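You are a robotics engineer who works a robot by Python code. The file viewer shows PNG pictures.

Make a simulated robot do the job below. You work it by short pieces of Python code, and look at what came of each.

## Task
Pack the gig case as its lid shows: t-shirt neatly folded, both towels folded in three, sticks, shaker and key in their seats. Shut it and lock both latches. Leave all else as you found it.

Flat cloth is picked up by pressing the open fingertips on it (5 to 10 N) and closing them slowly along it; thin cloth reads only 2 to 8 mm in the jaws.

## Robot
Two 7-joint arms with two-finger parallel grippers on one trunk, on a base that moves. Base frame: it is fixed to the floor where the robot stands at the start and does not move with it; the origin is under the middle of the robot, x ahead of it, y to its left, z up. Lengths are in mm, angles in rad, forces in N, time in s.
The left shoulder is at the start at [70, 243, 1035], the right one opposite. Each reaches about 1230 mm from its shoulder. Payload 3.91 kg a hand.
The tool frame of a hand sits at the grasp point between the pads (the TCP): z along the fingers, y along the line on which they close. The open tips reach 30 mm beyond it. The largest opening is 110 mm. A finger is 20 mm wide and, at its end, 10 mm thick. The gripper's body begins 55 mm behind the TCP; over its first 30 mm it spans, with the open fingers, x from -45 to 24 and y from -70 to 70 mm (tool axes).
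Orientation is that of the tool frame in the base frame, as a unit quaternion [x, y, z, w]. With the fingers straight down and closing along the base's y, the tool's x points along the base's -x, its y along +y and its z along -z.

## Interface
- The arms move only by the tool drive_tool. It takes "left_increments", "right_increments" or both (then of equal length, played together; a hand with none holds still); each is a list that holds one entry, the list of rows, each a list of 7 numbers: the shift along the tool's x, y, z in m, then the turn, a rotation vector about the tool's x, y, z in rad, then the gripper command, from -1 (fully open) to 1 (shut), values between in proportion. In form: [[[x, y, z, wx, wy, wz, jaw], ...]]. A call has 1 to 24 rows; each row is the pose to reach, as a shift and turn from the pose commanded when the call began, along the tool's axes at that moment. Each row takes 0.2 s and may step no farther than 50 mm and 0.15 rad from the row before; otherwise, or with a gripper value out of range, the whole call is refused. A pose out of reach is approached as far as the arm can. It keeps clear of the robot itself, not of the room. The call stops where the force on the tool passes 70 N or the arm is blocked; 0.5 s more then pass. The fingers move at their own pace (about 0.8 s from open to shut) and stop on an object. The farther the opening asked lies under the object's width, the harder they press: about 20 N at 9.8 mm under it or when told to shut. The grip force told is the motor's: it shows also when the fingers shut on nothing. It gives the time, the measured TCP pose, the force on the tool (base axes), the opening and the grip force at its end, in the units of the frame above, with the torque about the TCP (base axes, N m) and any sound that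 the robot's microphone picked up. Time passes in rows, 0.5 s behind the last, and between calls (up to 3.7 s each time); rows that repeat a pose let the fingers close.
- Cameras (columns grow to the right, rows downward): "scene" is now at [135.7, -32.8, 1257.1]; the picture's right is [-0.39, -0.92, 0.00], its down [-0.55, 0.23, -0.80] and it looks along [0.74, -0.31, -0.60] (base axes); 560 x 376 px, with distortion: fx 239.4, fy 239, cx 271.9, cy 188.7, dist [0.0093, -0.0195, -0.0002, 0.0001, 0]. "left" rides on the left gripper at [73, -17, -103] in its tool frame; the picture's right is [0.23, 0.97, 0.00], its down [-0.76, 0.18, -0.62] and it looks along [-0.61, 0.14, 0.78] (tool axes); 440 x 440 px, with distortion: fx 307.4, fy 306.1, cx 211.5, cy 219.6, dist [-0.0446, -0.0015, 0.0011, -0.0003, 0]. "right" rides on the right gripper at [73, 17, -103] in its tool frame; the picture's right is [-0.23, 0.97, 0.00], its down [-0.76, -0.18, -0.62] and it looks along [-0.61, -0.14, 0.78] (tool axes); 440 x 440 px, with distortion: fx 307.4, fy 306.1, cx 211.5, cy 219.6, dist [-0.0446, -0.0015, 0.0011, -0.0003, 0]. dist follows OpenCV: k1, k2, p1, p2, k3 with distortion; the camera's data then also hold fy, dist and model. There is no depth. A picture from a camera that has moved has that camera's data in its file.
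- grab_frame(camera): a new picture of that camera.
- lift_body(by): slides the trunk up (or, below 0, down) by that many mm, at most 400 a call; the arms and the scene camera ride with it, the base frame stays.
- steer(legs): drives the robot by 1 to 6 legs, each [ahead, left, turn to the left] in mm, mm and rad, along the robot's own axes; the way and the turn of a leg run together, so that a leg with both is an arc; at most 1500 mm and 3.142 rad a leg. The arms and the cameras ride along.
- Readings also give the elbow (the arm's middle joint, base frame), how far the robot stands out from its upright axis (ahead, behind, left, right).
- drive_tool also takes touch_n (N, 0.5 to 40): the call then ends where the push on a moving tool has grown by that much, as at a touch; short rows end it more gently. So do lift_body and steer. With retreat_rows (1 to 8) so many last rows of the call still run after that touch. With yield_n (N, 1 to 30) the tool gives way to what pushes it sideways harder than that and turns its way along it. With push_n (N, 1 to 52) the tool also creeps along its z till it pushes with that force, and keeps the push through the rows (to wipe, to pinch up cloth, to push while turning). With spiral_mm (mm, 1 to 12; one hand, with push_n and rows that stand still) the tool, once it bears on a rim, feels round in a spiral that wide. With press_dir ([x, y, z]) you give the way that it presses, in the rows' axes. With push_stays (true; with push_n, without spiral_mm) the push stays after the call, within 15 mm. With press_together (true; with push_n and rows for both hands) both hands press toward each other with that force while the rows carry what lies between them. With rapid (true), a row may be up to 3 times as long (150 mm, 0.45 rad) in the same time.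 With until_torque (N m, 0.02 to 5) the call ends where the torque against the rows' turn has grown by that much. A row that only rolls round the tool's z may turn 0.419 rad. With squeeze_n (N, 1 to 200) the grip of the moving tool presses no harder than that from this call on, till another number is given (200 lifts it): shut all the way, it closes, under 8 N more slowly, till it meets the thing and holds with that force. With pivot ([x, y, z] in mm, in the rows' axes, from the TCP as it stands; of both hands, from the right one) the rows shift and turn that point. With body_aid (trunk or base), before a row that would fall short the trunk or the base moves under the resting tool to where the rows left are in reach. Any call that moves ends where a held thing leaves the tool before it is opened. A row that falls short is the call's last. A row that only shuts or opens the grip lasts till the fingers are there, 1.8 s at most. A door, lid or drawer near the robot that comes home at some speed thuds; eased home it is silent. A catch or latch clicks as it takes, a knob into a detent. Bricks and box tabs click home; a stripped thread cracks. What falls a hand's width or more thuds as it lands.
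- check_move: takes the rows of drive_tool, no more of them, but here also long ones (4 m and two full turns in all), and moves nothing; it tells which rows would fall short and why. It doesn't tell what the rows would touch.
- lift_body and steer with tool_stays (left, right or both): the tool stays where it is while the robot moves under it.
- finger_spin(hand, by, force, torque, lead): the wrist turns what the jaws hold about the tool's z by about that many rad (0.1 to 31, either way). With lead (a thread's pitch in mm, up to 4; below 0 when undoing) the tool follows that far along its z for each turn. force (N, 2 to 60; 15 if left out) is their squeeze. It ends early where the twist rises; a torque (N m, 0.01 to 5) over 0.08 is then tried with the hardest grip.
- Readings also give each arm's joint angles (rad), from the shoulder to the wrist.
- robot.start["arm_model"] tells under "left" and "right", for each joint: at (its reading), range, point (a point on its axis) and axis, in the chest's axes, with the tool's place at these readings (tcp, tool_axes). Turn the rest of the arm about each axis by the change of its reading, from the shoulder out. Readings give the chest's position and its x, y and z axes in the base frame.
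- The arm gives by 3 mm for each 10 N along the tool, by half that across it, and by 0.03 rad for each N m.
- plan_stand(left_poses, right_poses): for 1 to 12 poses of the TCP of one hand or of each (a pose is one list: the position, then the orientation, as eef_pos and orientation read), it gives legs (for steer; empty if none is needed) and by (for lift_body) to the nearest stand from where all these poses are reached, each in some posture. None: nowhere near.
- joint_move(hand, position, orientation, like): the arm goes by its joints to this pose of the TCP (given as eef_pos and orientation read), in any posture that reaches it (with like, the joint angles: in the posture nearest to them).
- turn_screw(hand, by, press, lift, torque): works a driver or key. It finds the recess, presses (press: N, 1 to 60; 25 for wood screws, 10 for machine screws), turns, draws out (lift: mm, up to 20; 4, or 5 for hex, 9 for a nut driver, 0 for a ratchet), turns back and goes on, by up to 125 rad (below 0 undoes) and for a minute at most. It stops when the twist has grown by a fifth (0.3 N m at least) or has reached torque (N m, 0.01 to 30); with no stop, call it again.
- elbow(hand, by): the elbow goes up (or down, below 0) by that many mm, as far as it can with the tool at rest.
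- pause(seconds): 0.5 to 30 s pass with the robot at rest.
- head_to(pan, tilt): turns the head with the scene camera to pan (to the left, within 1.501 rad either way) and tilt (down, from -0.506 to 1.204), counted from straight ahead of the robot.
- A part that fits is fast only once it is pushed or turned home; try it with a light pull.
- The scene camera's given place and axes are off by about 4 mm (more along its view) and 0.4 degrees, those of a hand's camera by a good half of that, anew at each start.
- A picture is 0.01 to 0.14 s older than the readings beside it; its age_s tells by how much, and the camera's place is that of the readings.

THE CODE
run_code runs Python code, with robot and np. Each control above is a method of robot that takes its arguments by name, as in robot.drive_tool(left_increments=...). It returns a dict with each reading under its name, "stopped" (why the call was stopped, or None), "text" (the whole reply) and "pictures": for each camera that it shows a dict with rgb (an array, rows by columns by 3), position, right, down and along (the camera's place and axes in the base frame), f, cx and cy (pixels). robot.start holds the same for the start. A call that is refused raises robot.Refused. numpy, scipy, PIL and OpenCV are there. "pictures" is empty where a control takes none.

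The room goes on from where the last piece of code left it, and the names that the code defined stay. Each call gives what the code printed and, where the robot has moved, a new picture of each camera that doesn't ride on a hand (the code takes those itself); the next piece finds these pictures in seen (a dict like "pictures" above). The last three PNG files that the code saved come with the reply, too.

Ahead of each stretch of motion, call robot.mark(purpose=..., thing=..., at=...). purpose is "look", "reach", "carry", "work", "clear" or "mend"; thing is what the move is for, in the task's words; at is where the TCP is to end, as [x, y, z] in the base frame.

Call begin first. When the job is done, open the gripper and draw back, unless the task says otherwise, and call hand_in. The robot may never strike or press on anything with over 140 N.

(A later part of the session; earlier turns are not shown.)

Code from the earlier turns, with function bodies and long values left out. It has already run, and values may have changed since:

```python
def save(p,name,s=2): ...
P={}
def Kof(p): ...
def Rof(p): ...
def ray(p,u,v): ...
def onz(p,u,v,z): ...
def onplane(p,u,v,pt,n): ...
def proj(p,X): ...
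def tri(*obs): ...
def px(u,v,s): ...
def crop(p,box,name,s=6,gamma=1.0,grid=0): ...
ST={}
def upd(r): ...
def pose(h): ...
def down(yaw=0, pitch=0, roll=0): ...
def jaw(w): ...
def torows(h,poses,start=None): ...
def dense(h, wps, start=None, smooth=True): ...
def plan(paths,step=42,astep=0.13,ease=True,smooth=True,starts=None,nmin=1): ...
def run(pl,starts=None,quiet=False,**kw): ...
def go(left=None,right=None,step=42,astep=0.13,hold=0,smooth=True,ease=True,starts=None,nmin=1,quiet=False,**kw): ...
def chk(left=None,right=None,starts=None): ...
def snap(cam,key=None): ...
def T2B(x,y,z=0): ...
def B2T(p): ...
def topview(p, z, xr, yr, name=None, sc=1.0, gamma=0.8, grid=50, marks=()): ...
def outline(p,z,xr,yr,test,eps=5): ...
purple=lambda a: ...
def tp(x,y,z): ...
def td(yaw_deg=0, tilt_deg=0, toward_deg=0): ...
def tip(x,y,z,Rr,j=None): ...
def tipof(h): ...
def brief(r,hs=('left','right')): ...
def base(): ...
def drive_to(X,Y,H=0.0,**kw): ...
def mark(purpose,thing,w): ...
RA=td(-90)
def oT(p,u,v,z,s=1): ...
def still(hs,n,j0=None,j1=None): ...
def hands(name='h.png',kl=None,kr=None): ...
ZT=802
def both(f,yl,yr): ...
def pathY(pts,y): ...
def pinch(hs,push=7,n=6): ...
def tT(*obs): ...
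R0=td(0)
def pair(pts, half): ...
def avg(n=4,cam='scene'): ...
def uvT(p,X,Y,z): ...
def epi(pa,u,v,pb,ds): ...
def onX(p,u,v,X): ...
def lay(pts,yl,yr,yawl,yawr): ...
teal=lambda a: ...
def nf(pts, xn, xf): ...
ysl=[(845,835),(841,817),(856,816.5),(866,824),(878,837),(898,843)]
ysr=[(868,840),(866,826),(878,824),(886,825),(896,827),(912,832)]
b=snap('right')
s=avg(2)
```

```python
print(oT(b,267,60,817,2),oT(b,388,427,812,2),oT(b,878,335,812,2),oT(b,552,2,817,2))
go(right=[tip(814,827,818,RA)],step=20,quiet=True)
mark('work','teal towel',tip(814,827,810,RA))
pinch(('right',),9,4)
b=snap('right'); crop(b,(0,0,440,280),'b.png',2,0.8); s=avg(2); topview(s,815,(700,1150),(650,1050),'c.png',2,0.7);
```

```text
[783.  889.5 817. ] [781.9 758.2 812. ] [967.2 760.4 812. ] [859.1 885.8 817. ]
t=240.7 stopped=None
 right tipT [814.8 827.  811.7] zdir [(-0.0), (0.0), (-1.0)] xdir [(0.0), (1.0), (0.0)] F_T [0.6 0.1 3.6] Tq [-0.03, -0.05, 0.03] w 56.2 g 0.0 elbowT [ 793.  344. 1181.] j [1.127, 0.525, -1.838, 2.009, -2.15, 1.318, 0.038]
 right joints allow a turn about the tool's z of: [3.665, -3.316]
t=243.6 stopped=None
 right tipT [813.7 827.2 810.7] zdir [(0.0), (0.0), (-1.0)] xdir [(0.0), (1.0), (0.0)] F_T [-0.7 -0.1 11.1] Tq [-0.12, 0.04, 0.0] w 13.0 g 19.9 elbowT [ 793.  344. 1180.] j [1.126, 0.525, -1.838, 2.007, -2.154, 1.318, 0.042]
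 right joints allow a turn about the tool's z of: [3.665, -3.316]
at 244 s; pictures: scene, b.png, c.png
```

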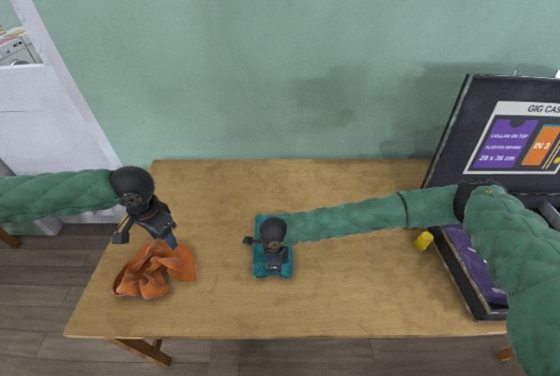

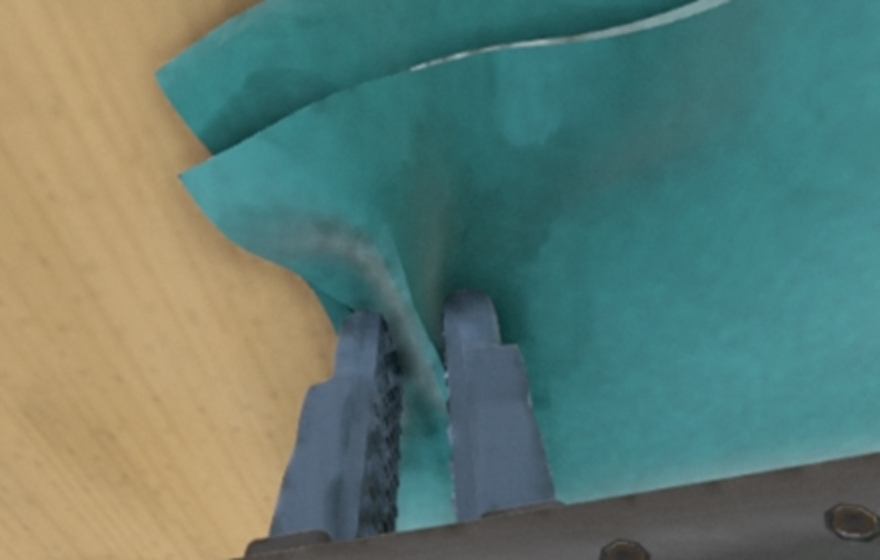

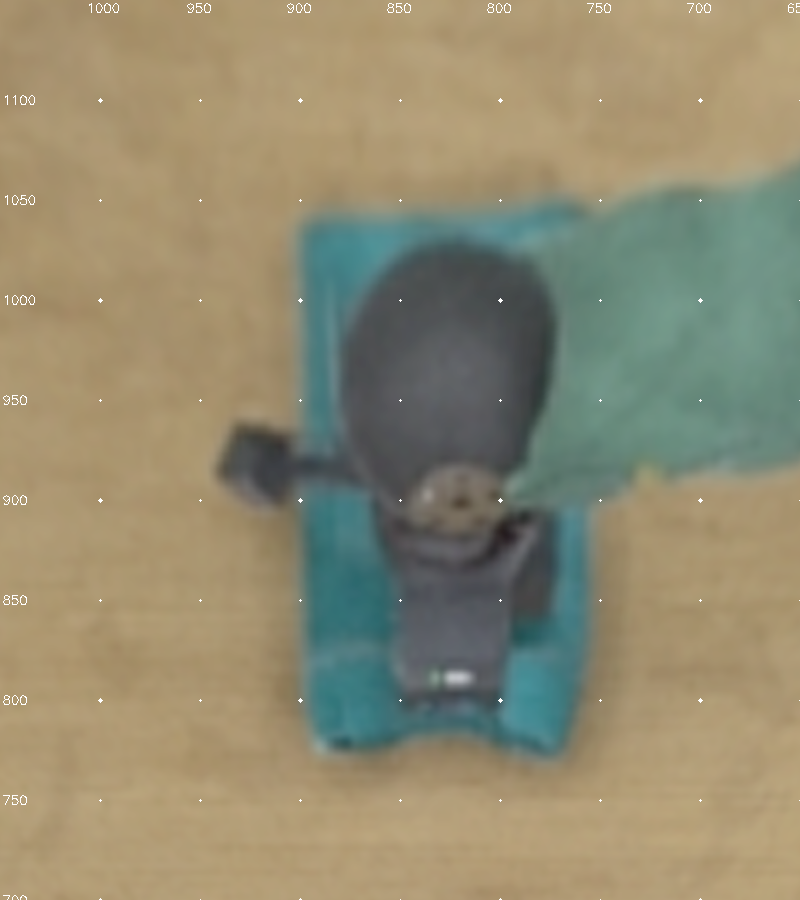

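```python
mark('carry','teal towel',tip(765,-225,822,RA))
go(right=[tip(830,827,850,RA),tip(960,820,1070,RA),tip(980,700,1170,RA),tip(980,570,1180,RA)],step=30)
s=snap('scene'); crop(s,(240,60,480,300),'a.png',4,0.7)
drive_to(200,45,0); brief(ST)
s=avg(2); P['s15']=s; save(s,'s.png',3)
```

```text
t=248.8 stopped=None
 right tipT [ 980.5  569.1 1177.2] zdir [(0.0), (0.0), (-1.0)] xdir [(0.0), (1.0), (0.0)] F_T [0.3 0.  0.2] Tq [-0.02, 0.02, 0.01] w 9.4 g 19.3 elbowT [ 688.  155. 1390.] j [1.553, 0.984, -1.527, 2.035, -1.574, 1.597, -0.52]
 right joints allow a turn about the tool's z of: [3.491, -2.443]
base [199.198, 42.126, 0.005] chest z 1391.4 stopped None
t=254.1 stopped=None
 left tipT [ 698.1  346.1 1021. ] zdir [(0.0), (0.0), (-1.0)] xdir [(-0.87), (0.49), (-0.0)] F_T [ 0.1 -0.2 -0.3] Tq [0.02, 0.0, 0.0] w 59.8 g 0.1 elbowT [ 471.  787. 1349.] j [1.384, 1.241, -1.738, 2.4, 1.262, -1.382, 0.675]
 right tipT [ 894.4 -211.4 1176.6] zdir [(0.0), (0.0), (-1.0)] xdir [(-0.01), (1.0), (0.0)] F_T [ 0.4  0.  -0.3] Tq [-0.03, 0.03, 0.0] w 9.4 g 19.7 elbowT [ 606. -626. 1390.] j [1.552, 0.984, -1.525, 2.035, -1.574, 1.597, -0.517]
at 255 s; pictures: scene, a.png, s.png
```

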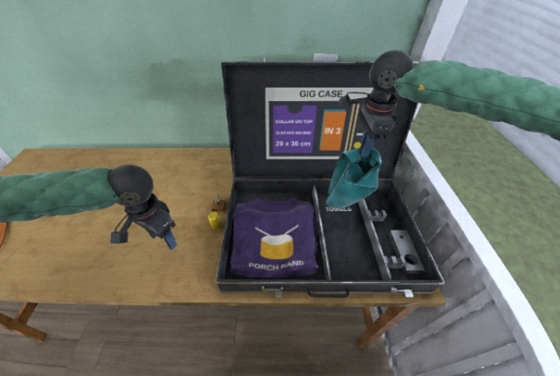

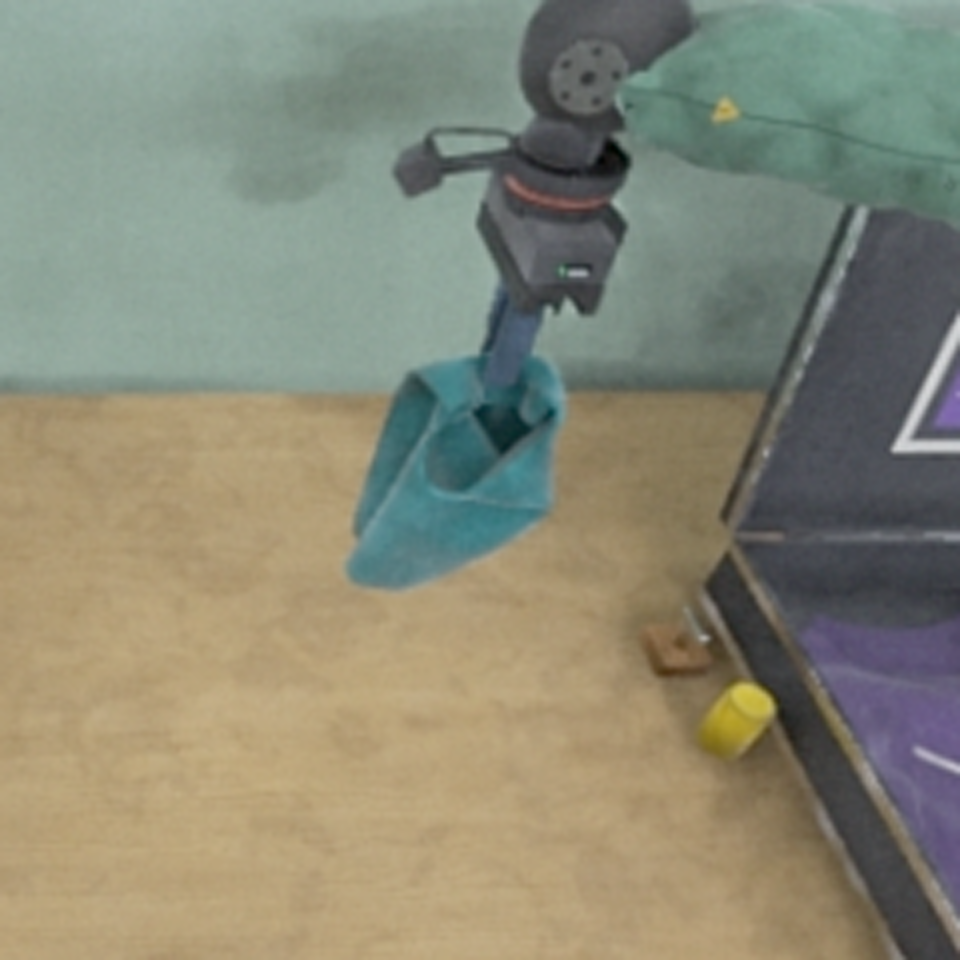

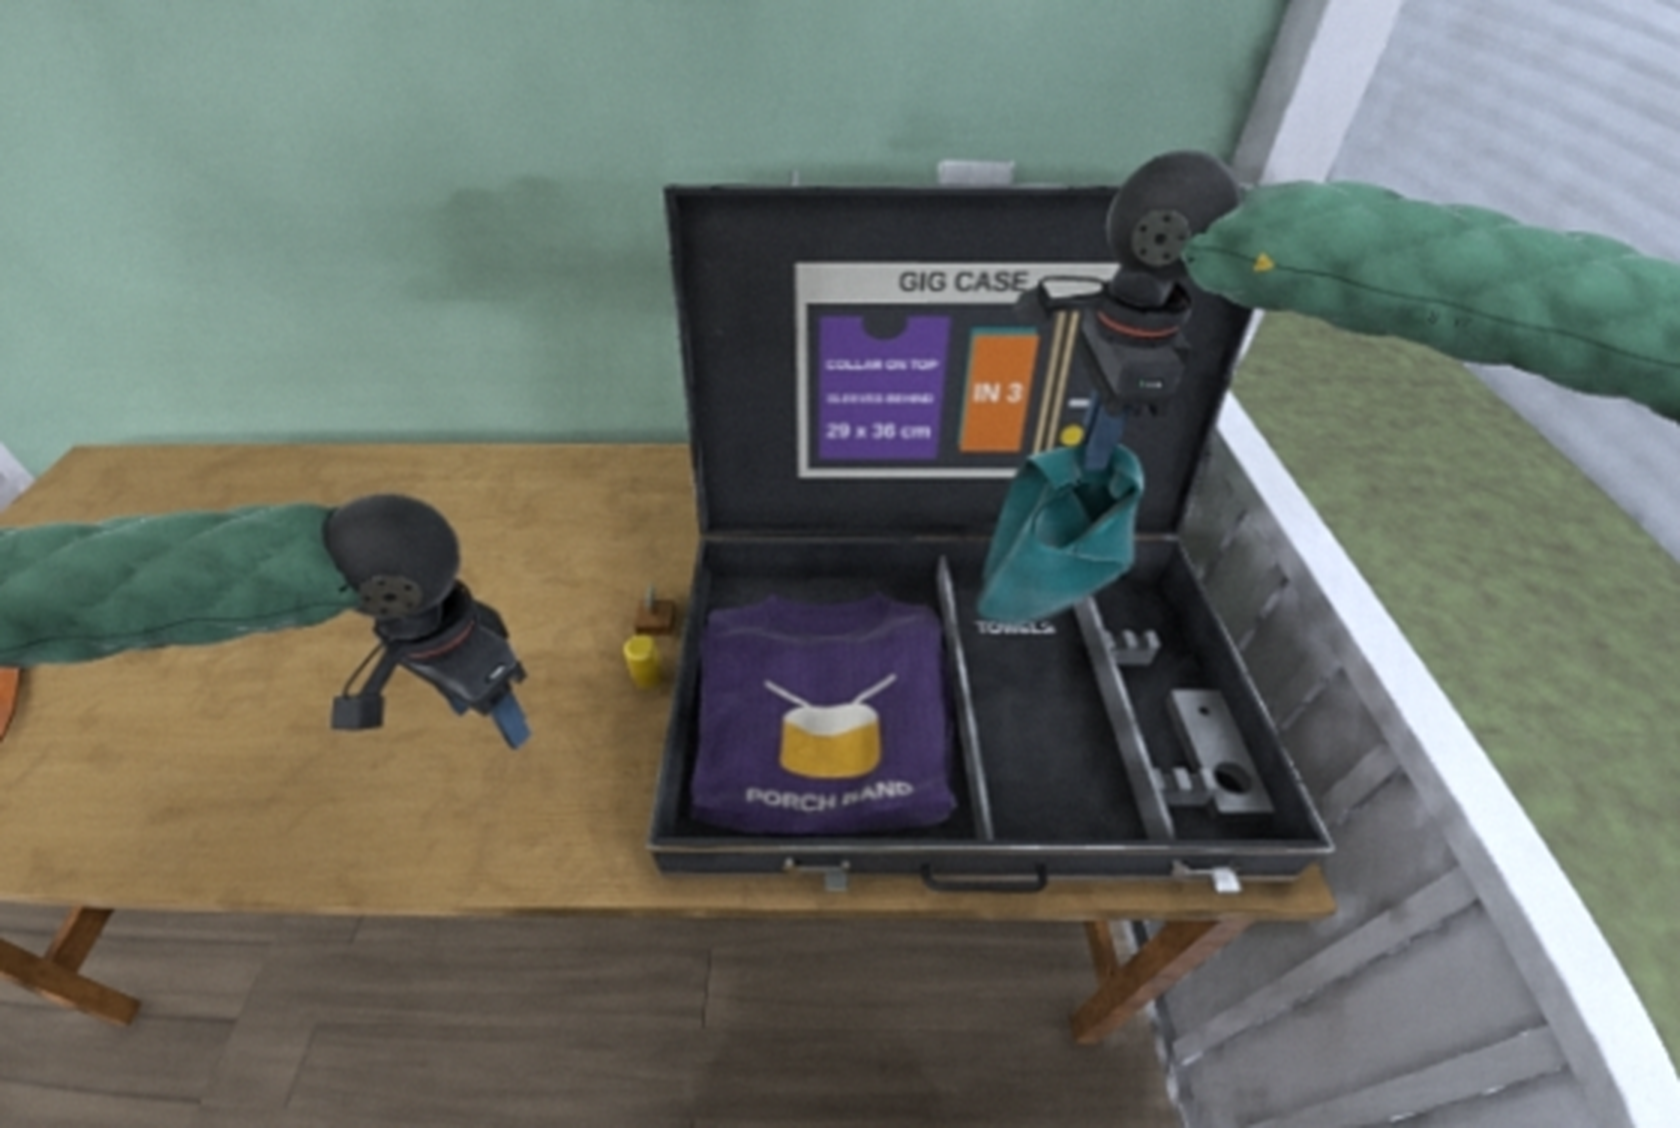

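```python
s=avg(3); crop(s,(305,130,405,225),'a.png',10,0.6,10); b=avg(2,'right'); crop(b,(0,0,440,280),'b.png',3,0.8)
```

```text
at 256 s; pictures: a.png, b.png
```

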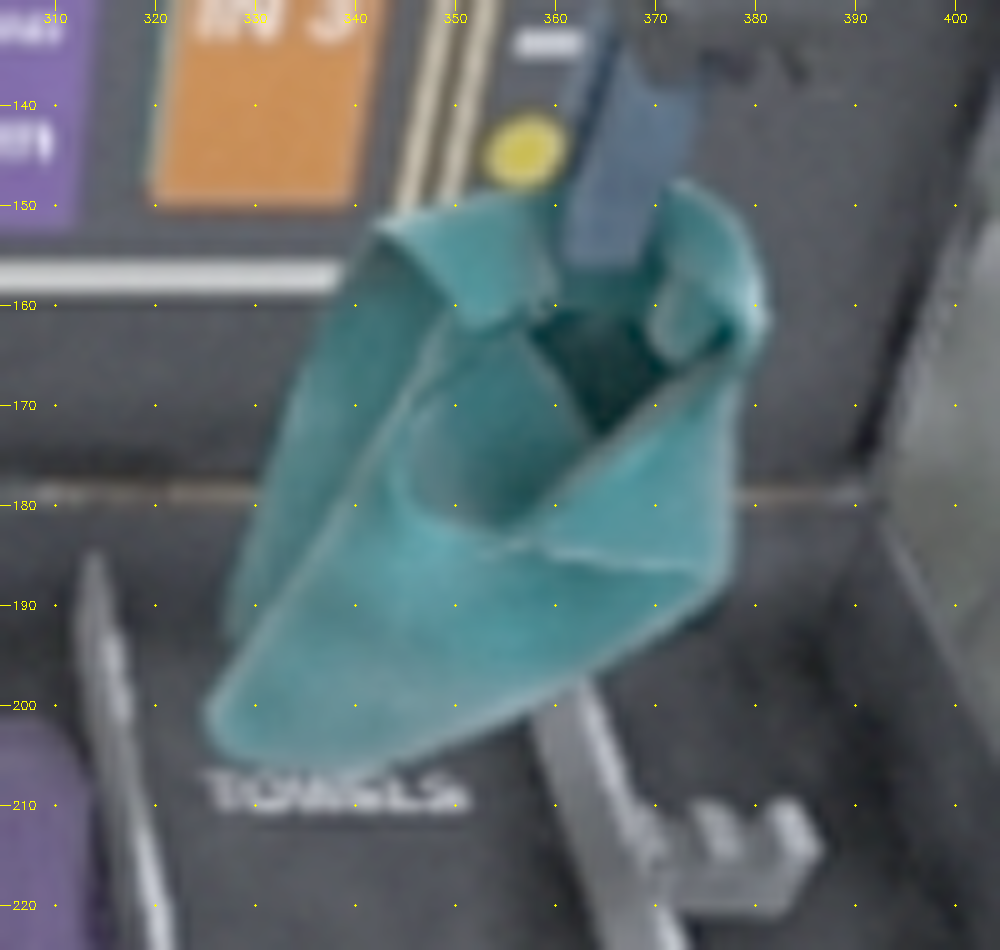

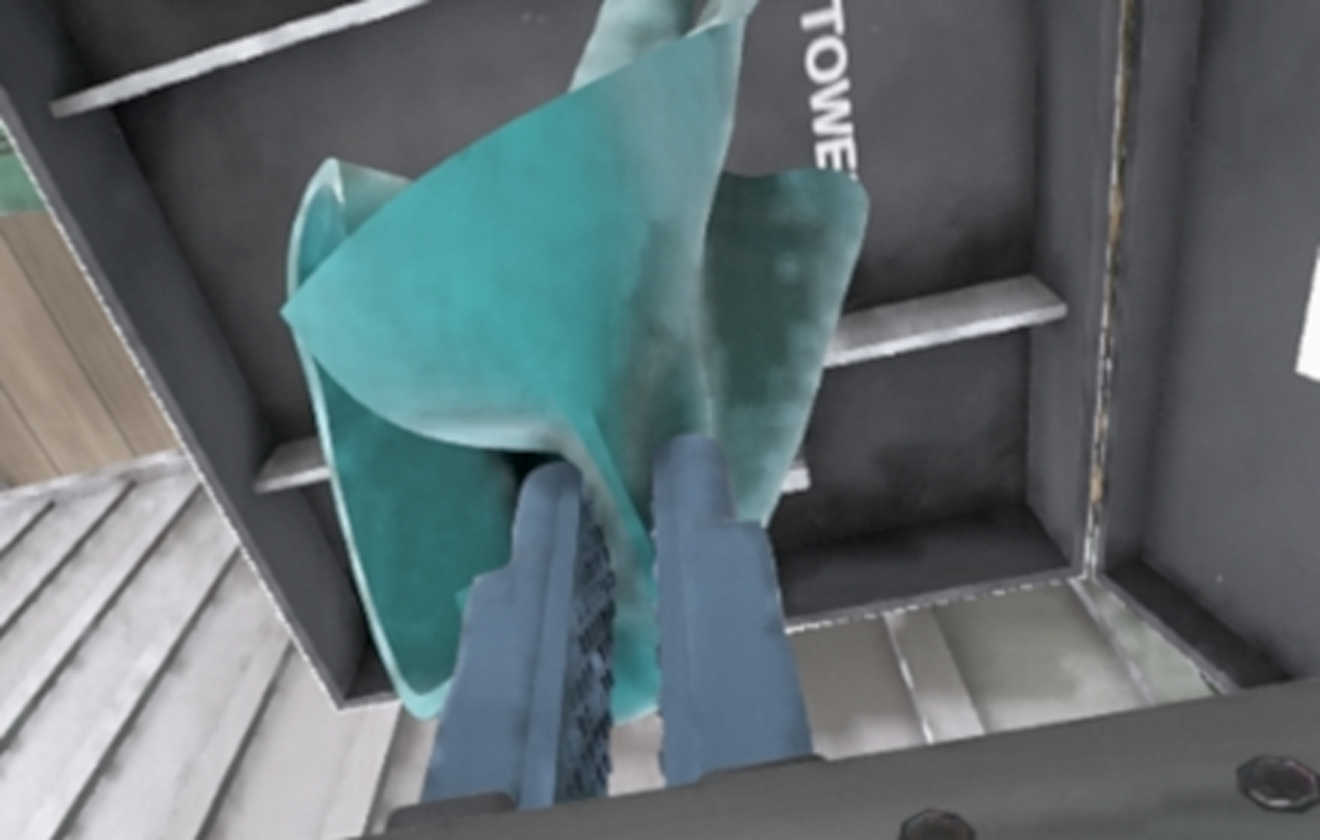

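```python
mark('mend','teal towel',tip(985,800,1000,RA))
drive_to(290,830,0)
LH=td(90,85,270)
wl=[tip(880,1100,1060,td(30,35,270),jaw(60)),tip(985,1000,1060,LH,jaw(60))]; wr=[tip(985,680,1200,RA),tip(985,750,1220,RA)]
chk(left=wl,right=wr)
```

```text
base [290.15, 851.886, 0.0] chest z 1391.4 stopped None
every row is in reach
at 261 s; pictures: scene
```

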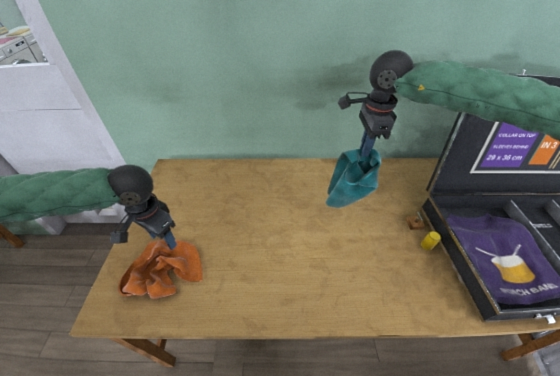

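```python
go(left=wl,right=wr,step=30)
a=snap('left','l8'); crop(a,(0,0,440,300),'a.png',3,0.8,20)
s=snap('scene','s16'); crop(s,(200,90,380,230),'b.png',7,0.7,10)
```

```text
t=266.5 stopped=None
 left tipT [ 985.4 1001.4 1059.2] zdir [(0.0), (-1.0), (-0.09)] xdir [(0.0), (-0.09), (1.0)] F_T [ 0.   0.1 -0.3] Tq [-0.05, -0.01, 0.02] w 59.8 g 0.0 elbowT [ 601. 1535. 1193.] j [0.834, 1.016, -1.211, 1.819, 2.761, -0.796, 1.398]
 right tipT [ 985.1  751.1 1220. ] zdir [(0.0), (0.0), (-1.0)] xdir [(0.0), (1.0), (0.0)] F_T [-0.  -0.1 -0.1] Tq [0.0, -0.03, 0.01] w 9.4 g 19.0 elbowT [ 793.  283. 1409.] j [1.599, 0.712, -1.497, 1.988, -1.522, 1.642, -0.29]
 left joints allow a turn about the tool's z of: [4.887, -1.571] | right joints allow a turn about the tool's z of: [3.316, -2.618]
at 268 s; pictures: scene, a.png, b.png
```

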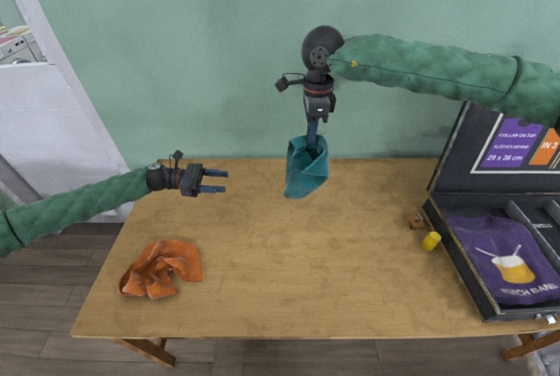

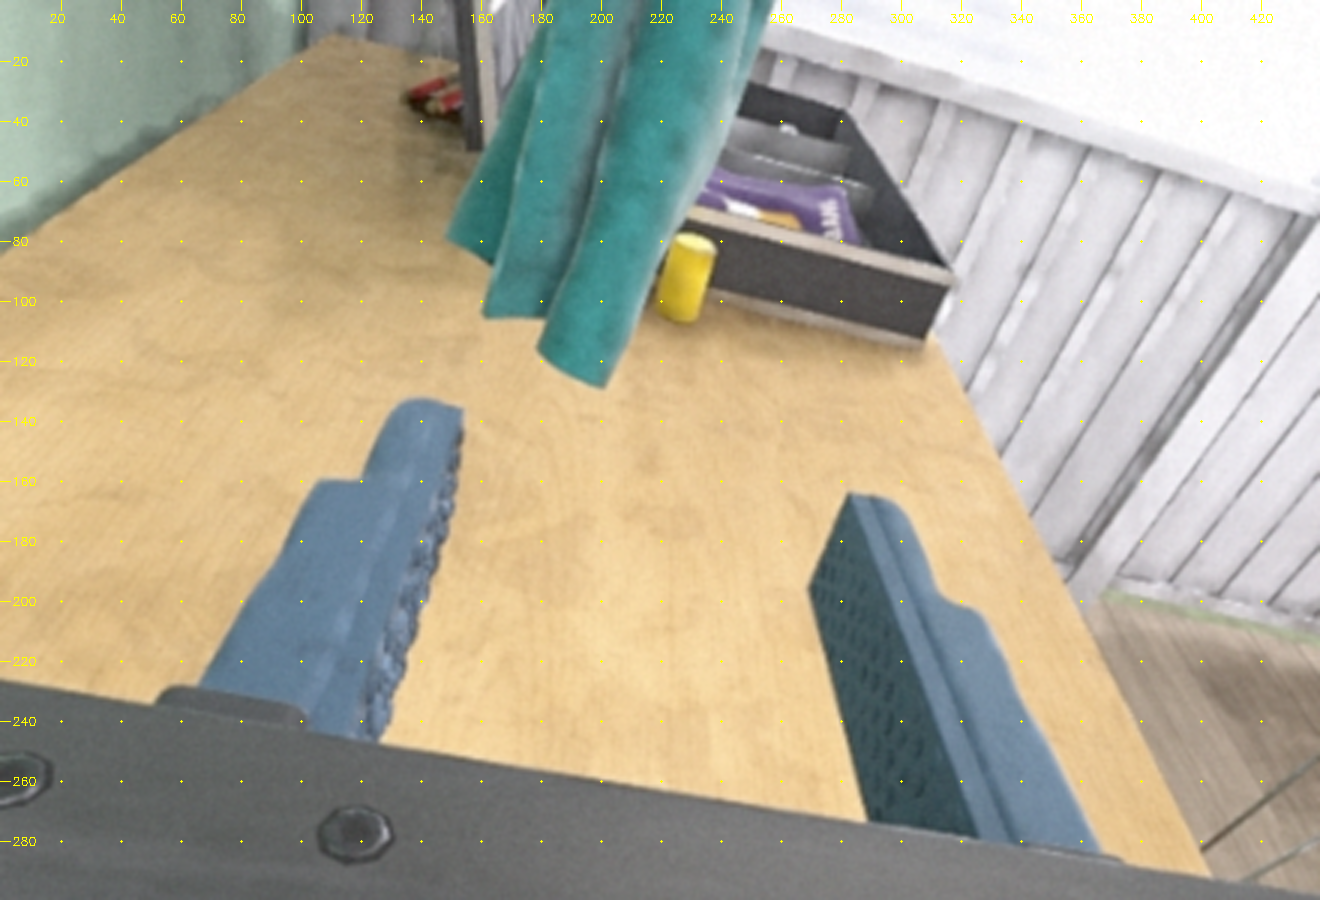

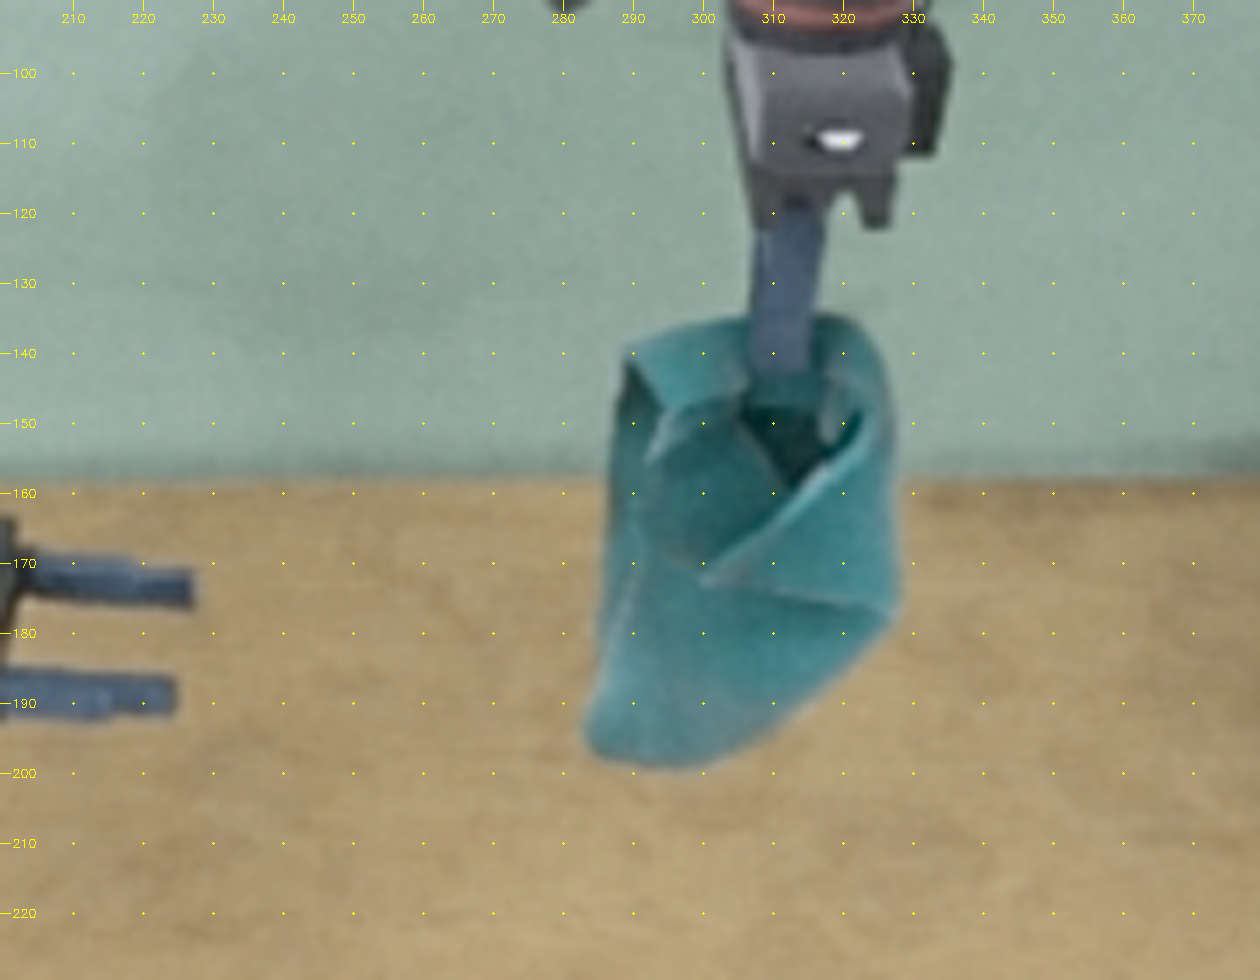

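```python
l8,s16=P['l8'],P['s16']
print('corner'); epi(l8,161,105,s16,range(300,420,15))
print('edge up'); epi(l8,174,50,s16,range(300,380,15))
print('fold'); epi(l8,192,124,s16,range(300,420,15))
crop(l8,(120,0,280,150),'a.png',7,0.7,10)
```

```text
corner
   300 [1025.8  855.1 1020.6] [271.2 181.2]
   315 [1027.   841.5 1014.5] [275.1 182.2]
   330 [1028.1  827.9 1008.3] [279.  183.2]
   345 [1029.3  814.3 1002.2] [282.8 184.2]
   360 [1030.5  800.7  996. ] [286.6 185.2]
   375 [1031.7  787.   989.8] [290.3 186.2]
   390 [1032.9  773.4  983.7] [294.  187.1]
   405 [1034.1  759.8  977.5] [297.6 188.1]
edge up
   300 [1022.4  838.9 1064.9] [276.1 172.4]
   315 [1023.4  824.5 1060.9] [280.4 173.1]
   330 [1024.4  810.1 1057. ] [284.7 173.7]
   345 [1025.4  795.6 1053. ] [288.9 174.4]
   360 [1026.5  781.2 1049.1] [293.1 175.1]
   375 [1027.5  766.8 1045.1] [297.3 175.7]
fold
   300 [ 994.9  858.9 1010.8] [270.1 189.6]
   315 [ 994.5  845.4 1004.1] [274. 191.]
   330 [994.2 832.  997.5] [277.9 192.4]
   345 [993.8 818.5 990.8] [281.8 193.8]
   360 [993.5 805.1 984.2] [285.6 195.2]
   375 [993.1 791.7 977.5] [289.4 196.5]
   390 [992.8 778.2 970.8] [293.1 197.9]
   405 [992.4 764.8 964.2] [296.8 199.2]
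at 268 s; pictures: a.png
```

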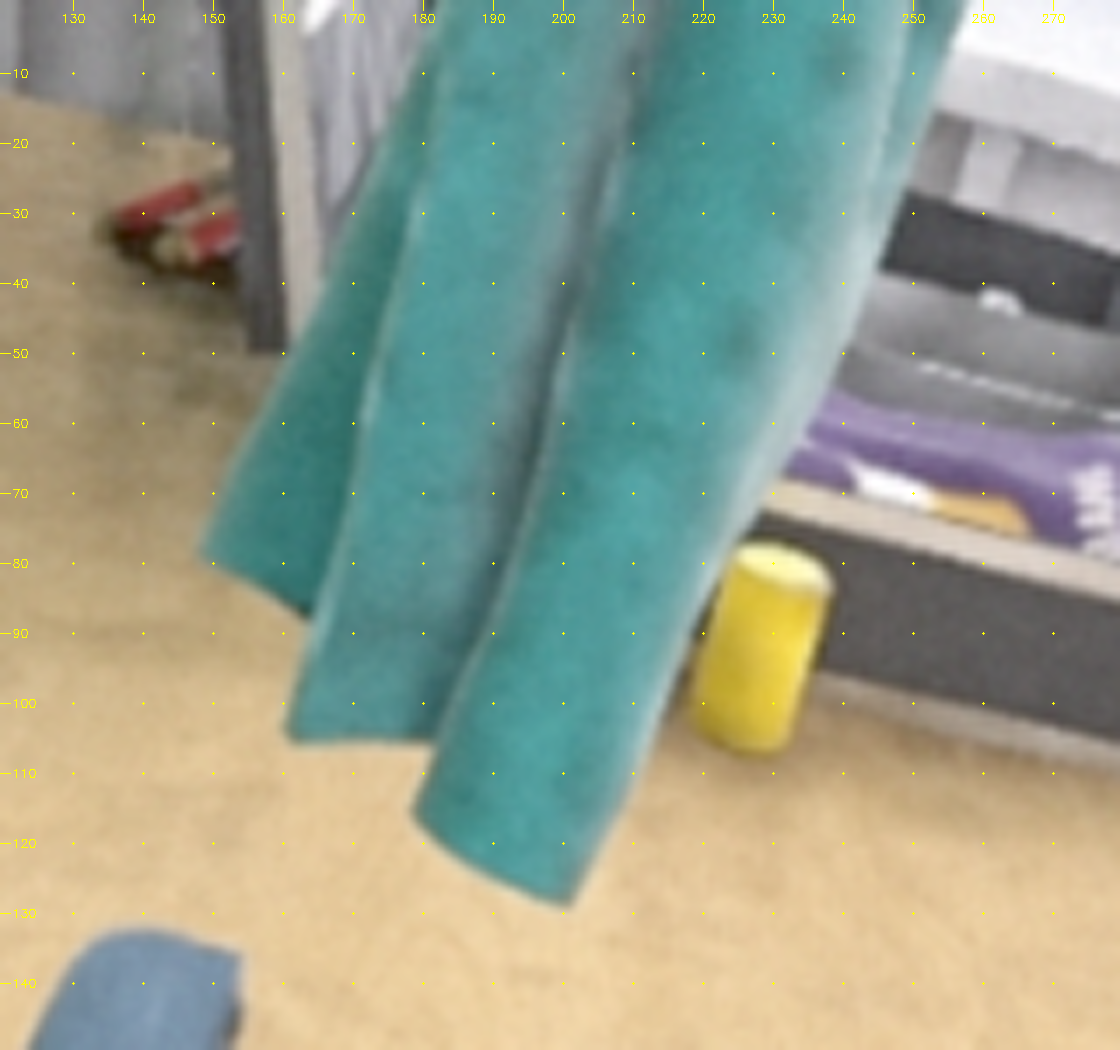

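```python
ang=250; dv=np.array([np.cos(np.radians(ang)),np.sin(np.radians(ang))])
LH2=td(ang-180,85,ang)
c=np.array([1029,806]); q=c-40*dv
w=[tip(1050,920,1035,LH2,jaw(34)),tip(q[0],q[1],1019,LH2,jaw(30))]
chk(left=w); go(left=w,step=26)
a=snap('left','l9'); crop(a,(60,0,380,280),'a.png',4,0.8,20)
s=snap('scene','s17'); crop(s,(220,120,340,220),'b.png',8,0.7,10)
```

```text
every row is in reach
t=271.5 stopped=None
 left tipT [1042.8  843.2 1019. ] zdir [(-0.34), (-0.94), (-0.08)] xdir [(-0.03), (-0.08), (1.0)] F_T [ 0.2  0.3 -0.3] Tq [-0.05, 0.0, 0.0] w 29.9 g 0.2 elbowT [ 720. 1363. 1091.] j [0.834, 0.581, -1.087, 1.459, 2.471, -1.178, 1.552]
 left joints allow a turn about the tool's z of: [4.712, -1.571]
at 272 s; pictures: scene, a.png, b.png
```

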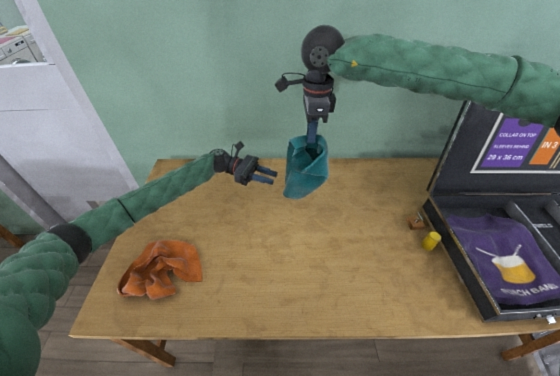

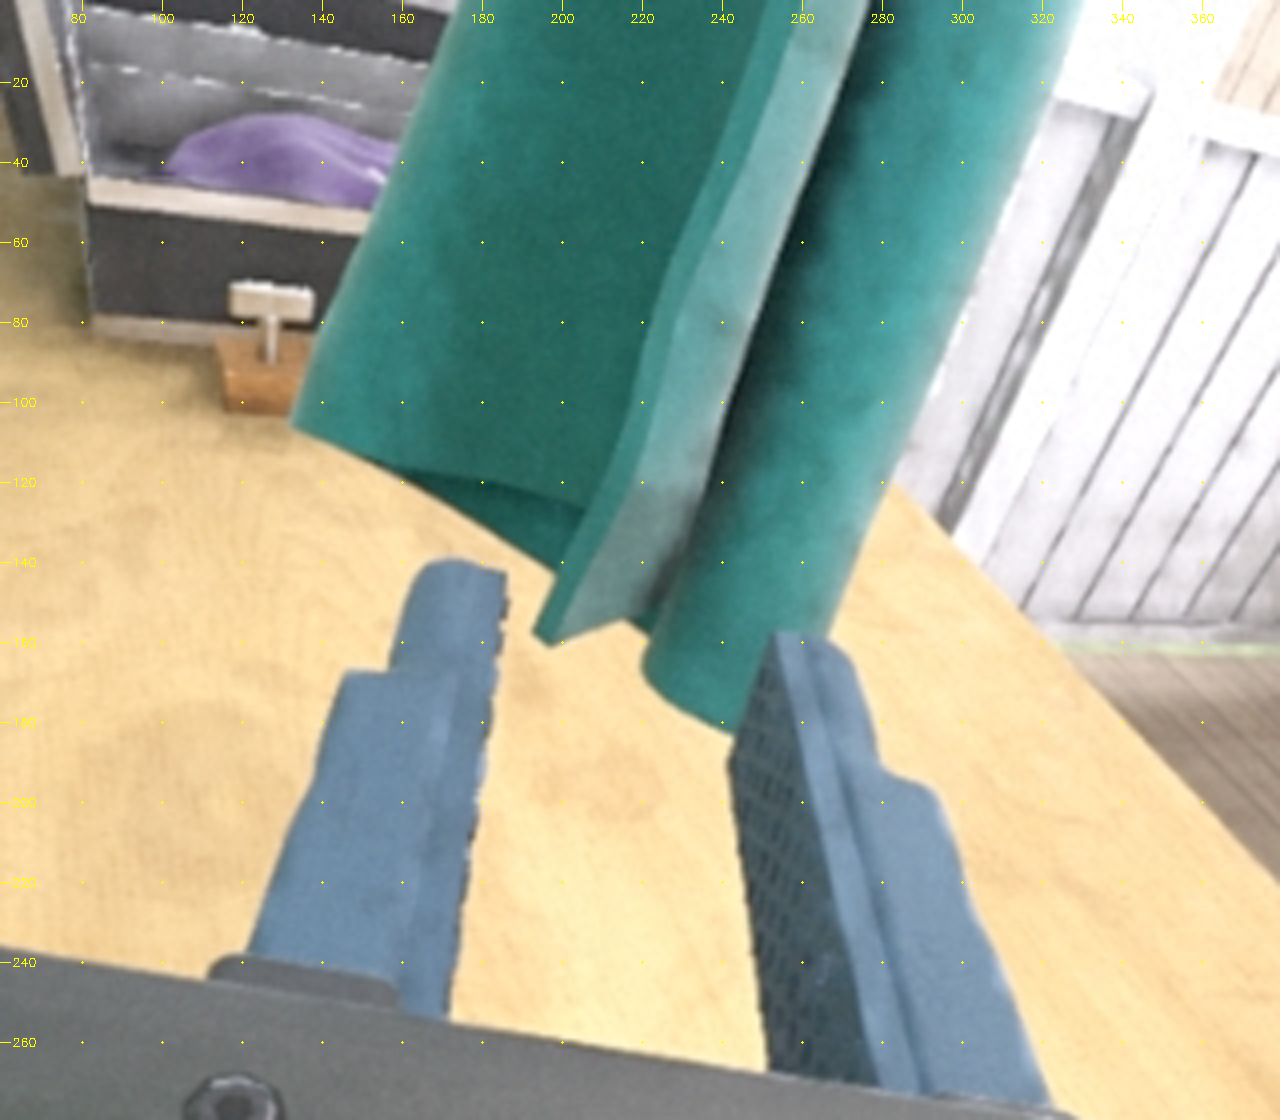

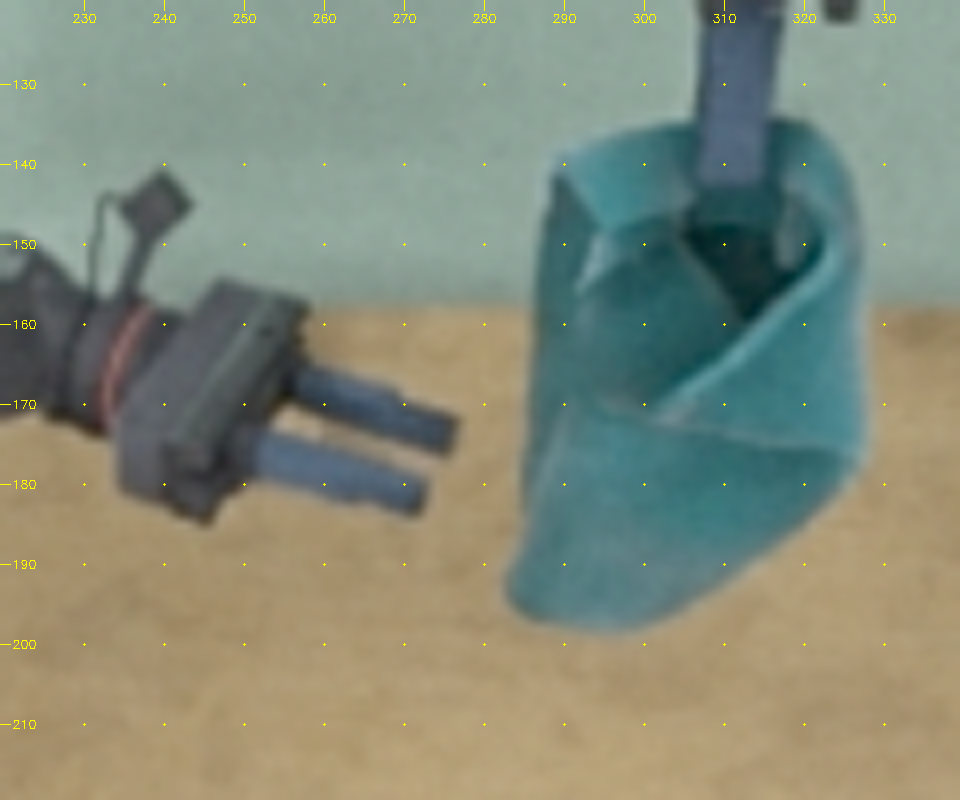

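```python
l9=P['l9']; X,e=tT((l8,161,105),(l9,196,160)); print(X,e)
q=np.array(X[:2])+np.array([-2.5,0])+25*dv
go(left=[tip(X[0]+2,X[1]+8,X[2]+22,LH2,jaw(26)),tip(q[0],q[1],X[2]+19,LH2,jaw(26))],step=14)
a=snap('left'); crop(a,(60,0,380,280),'a.png',3,0.8)
```

```text
[1030.9, 797.5, 994.4] [0.2, 0.2]
t=273.7 stopped=None
 left tipT [1019.8  773.7 1013.3] zdir [(-0.34), (-0.93), (-0.09)] xdir [(-0.03), (-0.09), (1.0)] F_T [ 0.   0.  -0.4] Tq [-0.06, 0.01, 0.01] w 27.0 g 0.0 elbowT [ 731. 1332. 1079.] j [0.833, 0.517, -1.126, 1.497, 2.423, -1.079, 1.583]
 left joints allow a turn about the tool's z of: [4.712, -1.571]
at 274 s; pictures: scene, a.png
```

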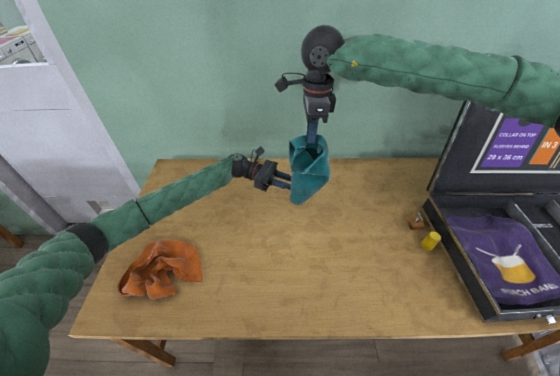

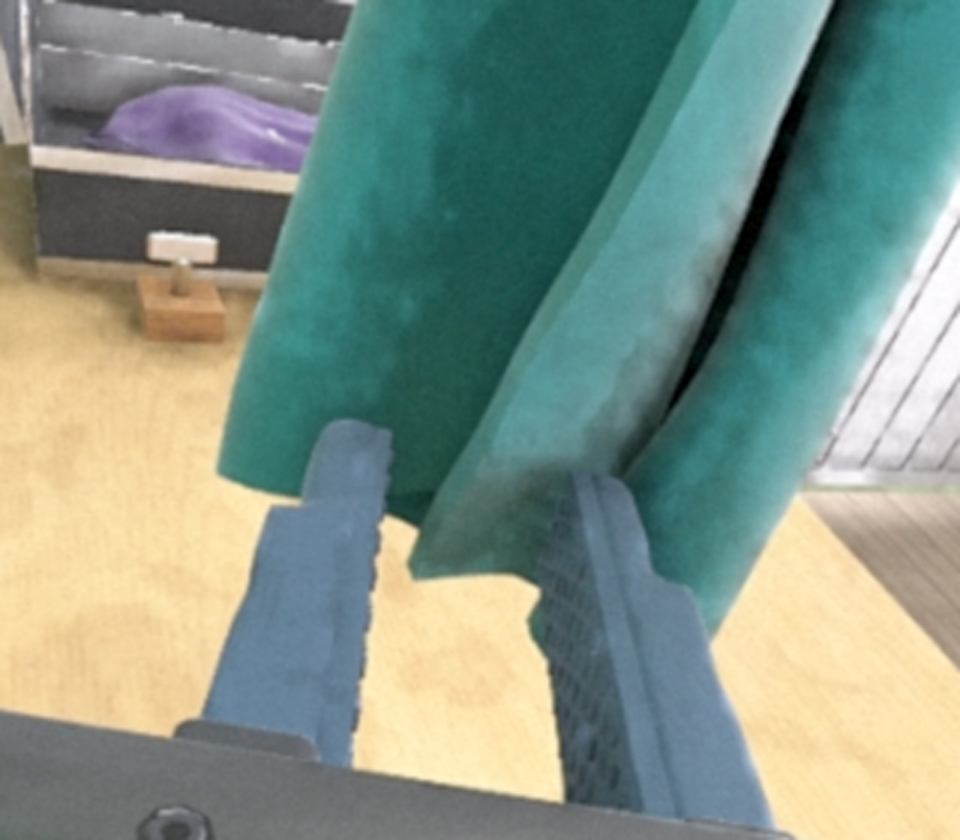

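```python
ang=228; dv=np.array([np.cos(np.radians(ang)),np.sin(np.radians(ang))]); LH3=td(ang-180,85,ang)
q=np.array(X[:2])-22*dv
w=[tip(1036,812,1014,LH2,jaw(22)),tip(q[0],q[1],1012,LH3,jaw(18))]
chk(left=w); go(left=w,step=12,astep=0.09)
a=snap('left'); crop(a,(60,0,380,280),'a.png',3,0.8)
```

```text
every row is in reach
t=276.0 stopped=None
 left tipT [1045.5  814.3 1012.4] zdir [(-0.66), (-0.74), (-0.09)] xdir [(-0.06), (-0.07), (1.0)] F_T [ 0.2  0.2 -0.3] Tq [-0.06, 0.01, 0.0] w 20.2 g 0.1 elbowT [ 783. 1277. 1109.] j [0.949, 0.41, -1.166, 1.208, 2.475, -1.58, 1.47]
 left joints allow a turn about the tool's z of: [4.712, -1.745]
at 276 s; pictures: scene, a.png
```

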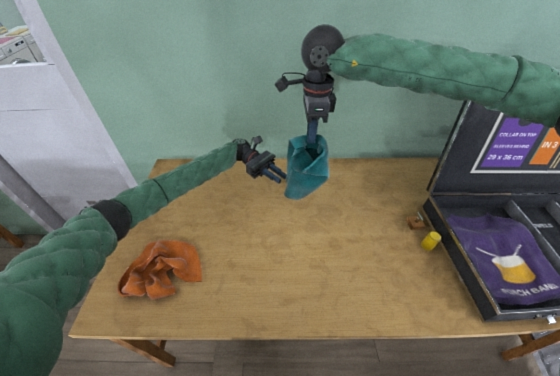

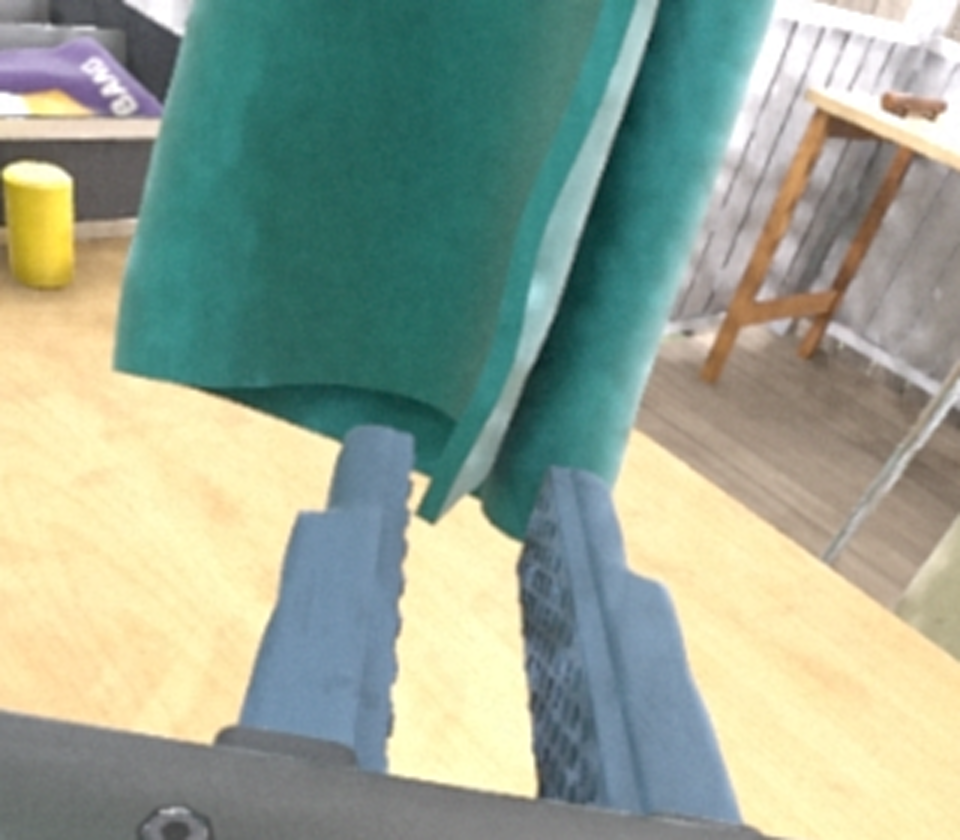

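```python
a=snap('left','l10'); crop(a,(100,0,360,260),'a.png',4,0.8,20)
s=snap('scene','s18'); crop(s,(220,120,340,220),'b.png',8,0.7,10)
print(proj(a,tp(*X)))
```

```text
[[203.4 174.3]]
at 276 s; pictures: a.png, b.png
```

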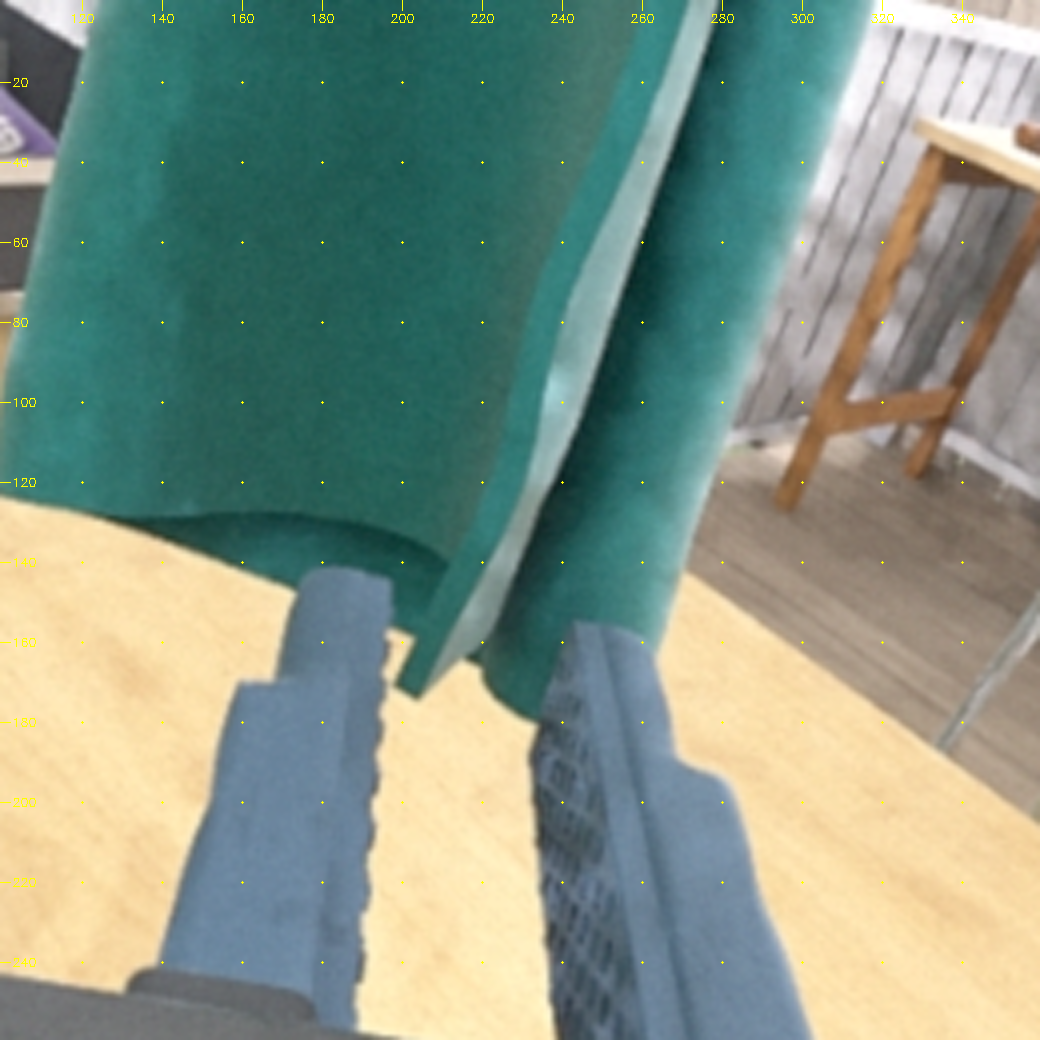

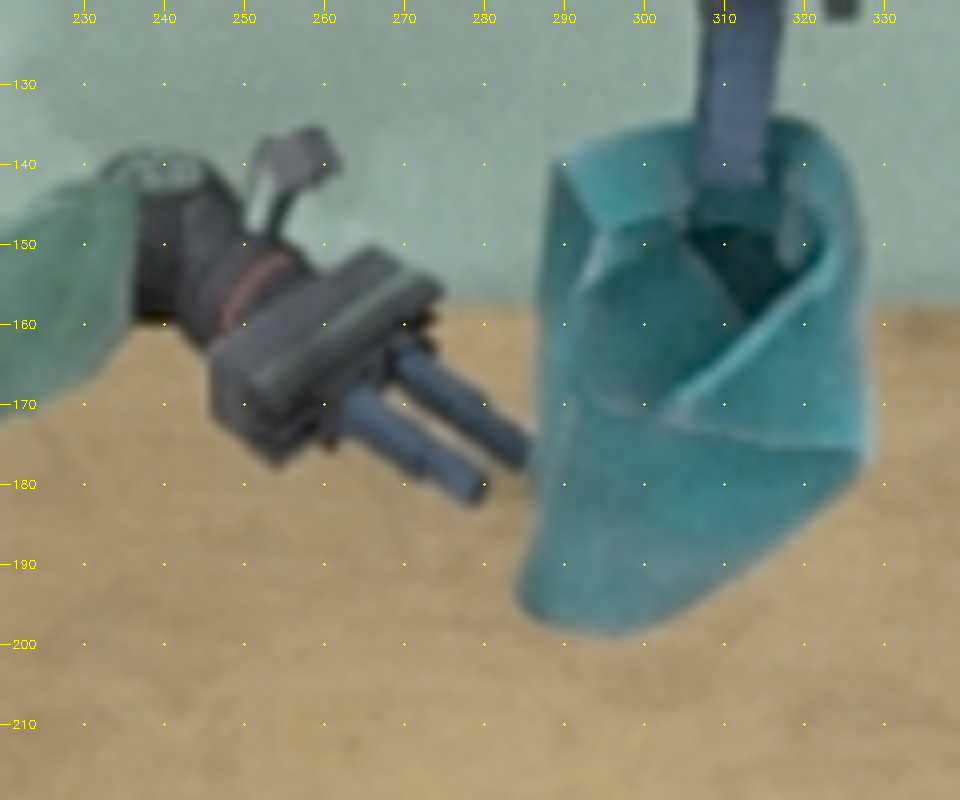

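```python
q=np.array(X[:2])+22*dv+1.0*np.array([0.74,-0.67])
go(left=[tip(q[0],q[1],1010,LH3,jaw(17))],step=15,quiet=True)
r=upd(robot.drive_tool(**still(('left',),1,None,1.0))); brief(r,('left',))
a=snap('left'); crop(a,(60,0,380,280),'a.png',3,0.8)
```

```text
t=283.3 stopped=None
 left tipT [1017.1  781.  1009.5] zdir [(-0.67), (-0.74), (-0.08)] xdir [(-0.06), (-0.06), (1.0)] F_T [ 0.1  0.3 -0.2] Tq [-0.04, 0.01, 0.03] w 4.3 g 2.7 elbowT [ 777. 1271. 1096.] j [0.923, 0.394, -1.169, 1.272, 2.456, -1.522, 1.496]
 left joints allow a turn about the tool's z of: [4.712, -1.745]
at 283 s; pictures: scene, a.png
```

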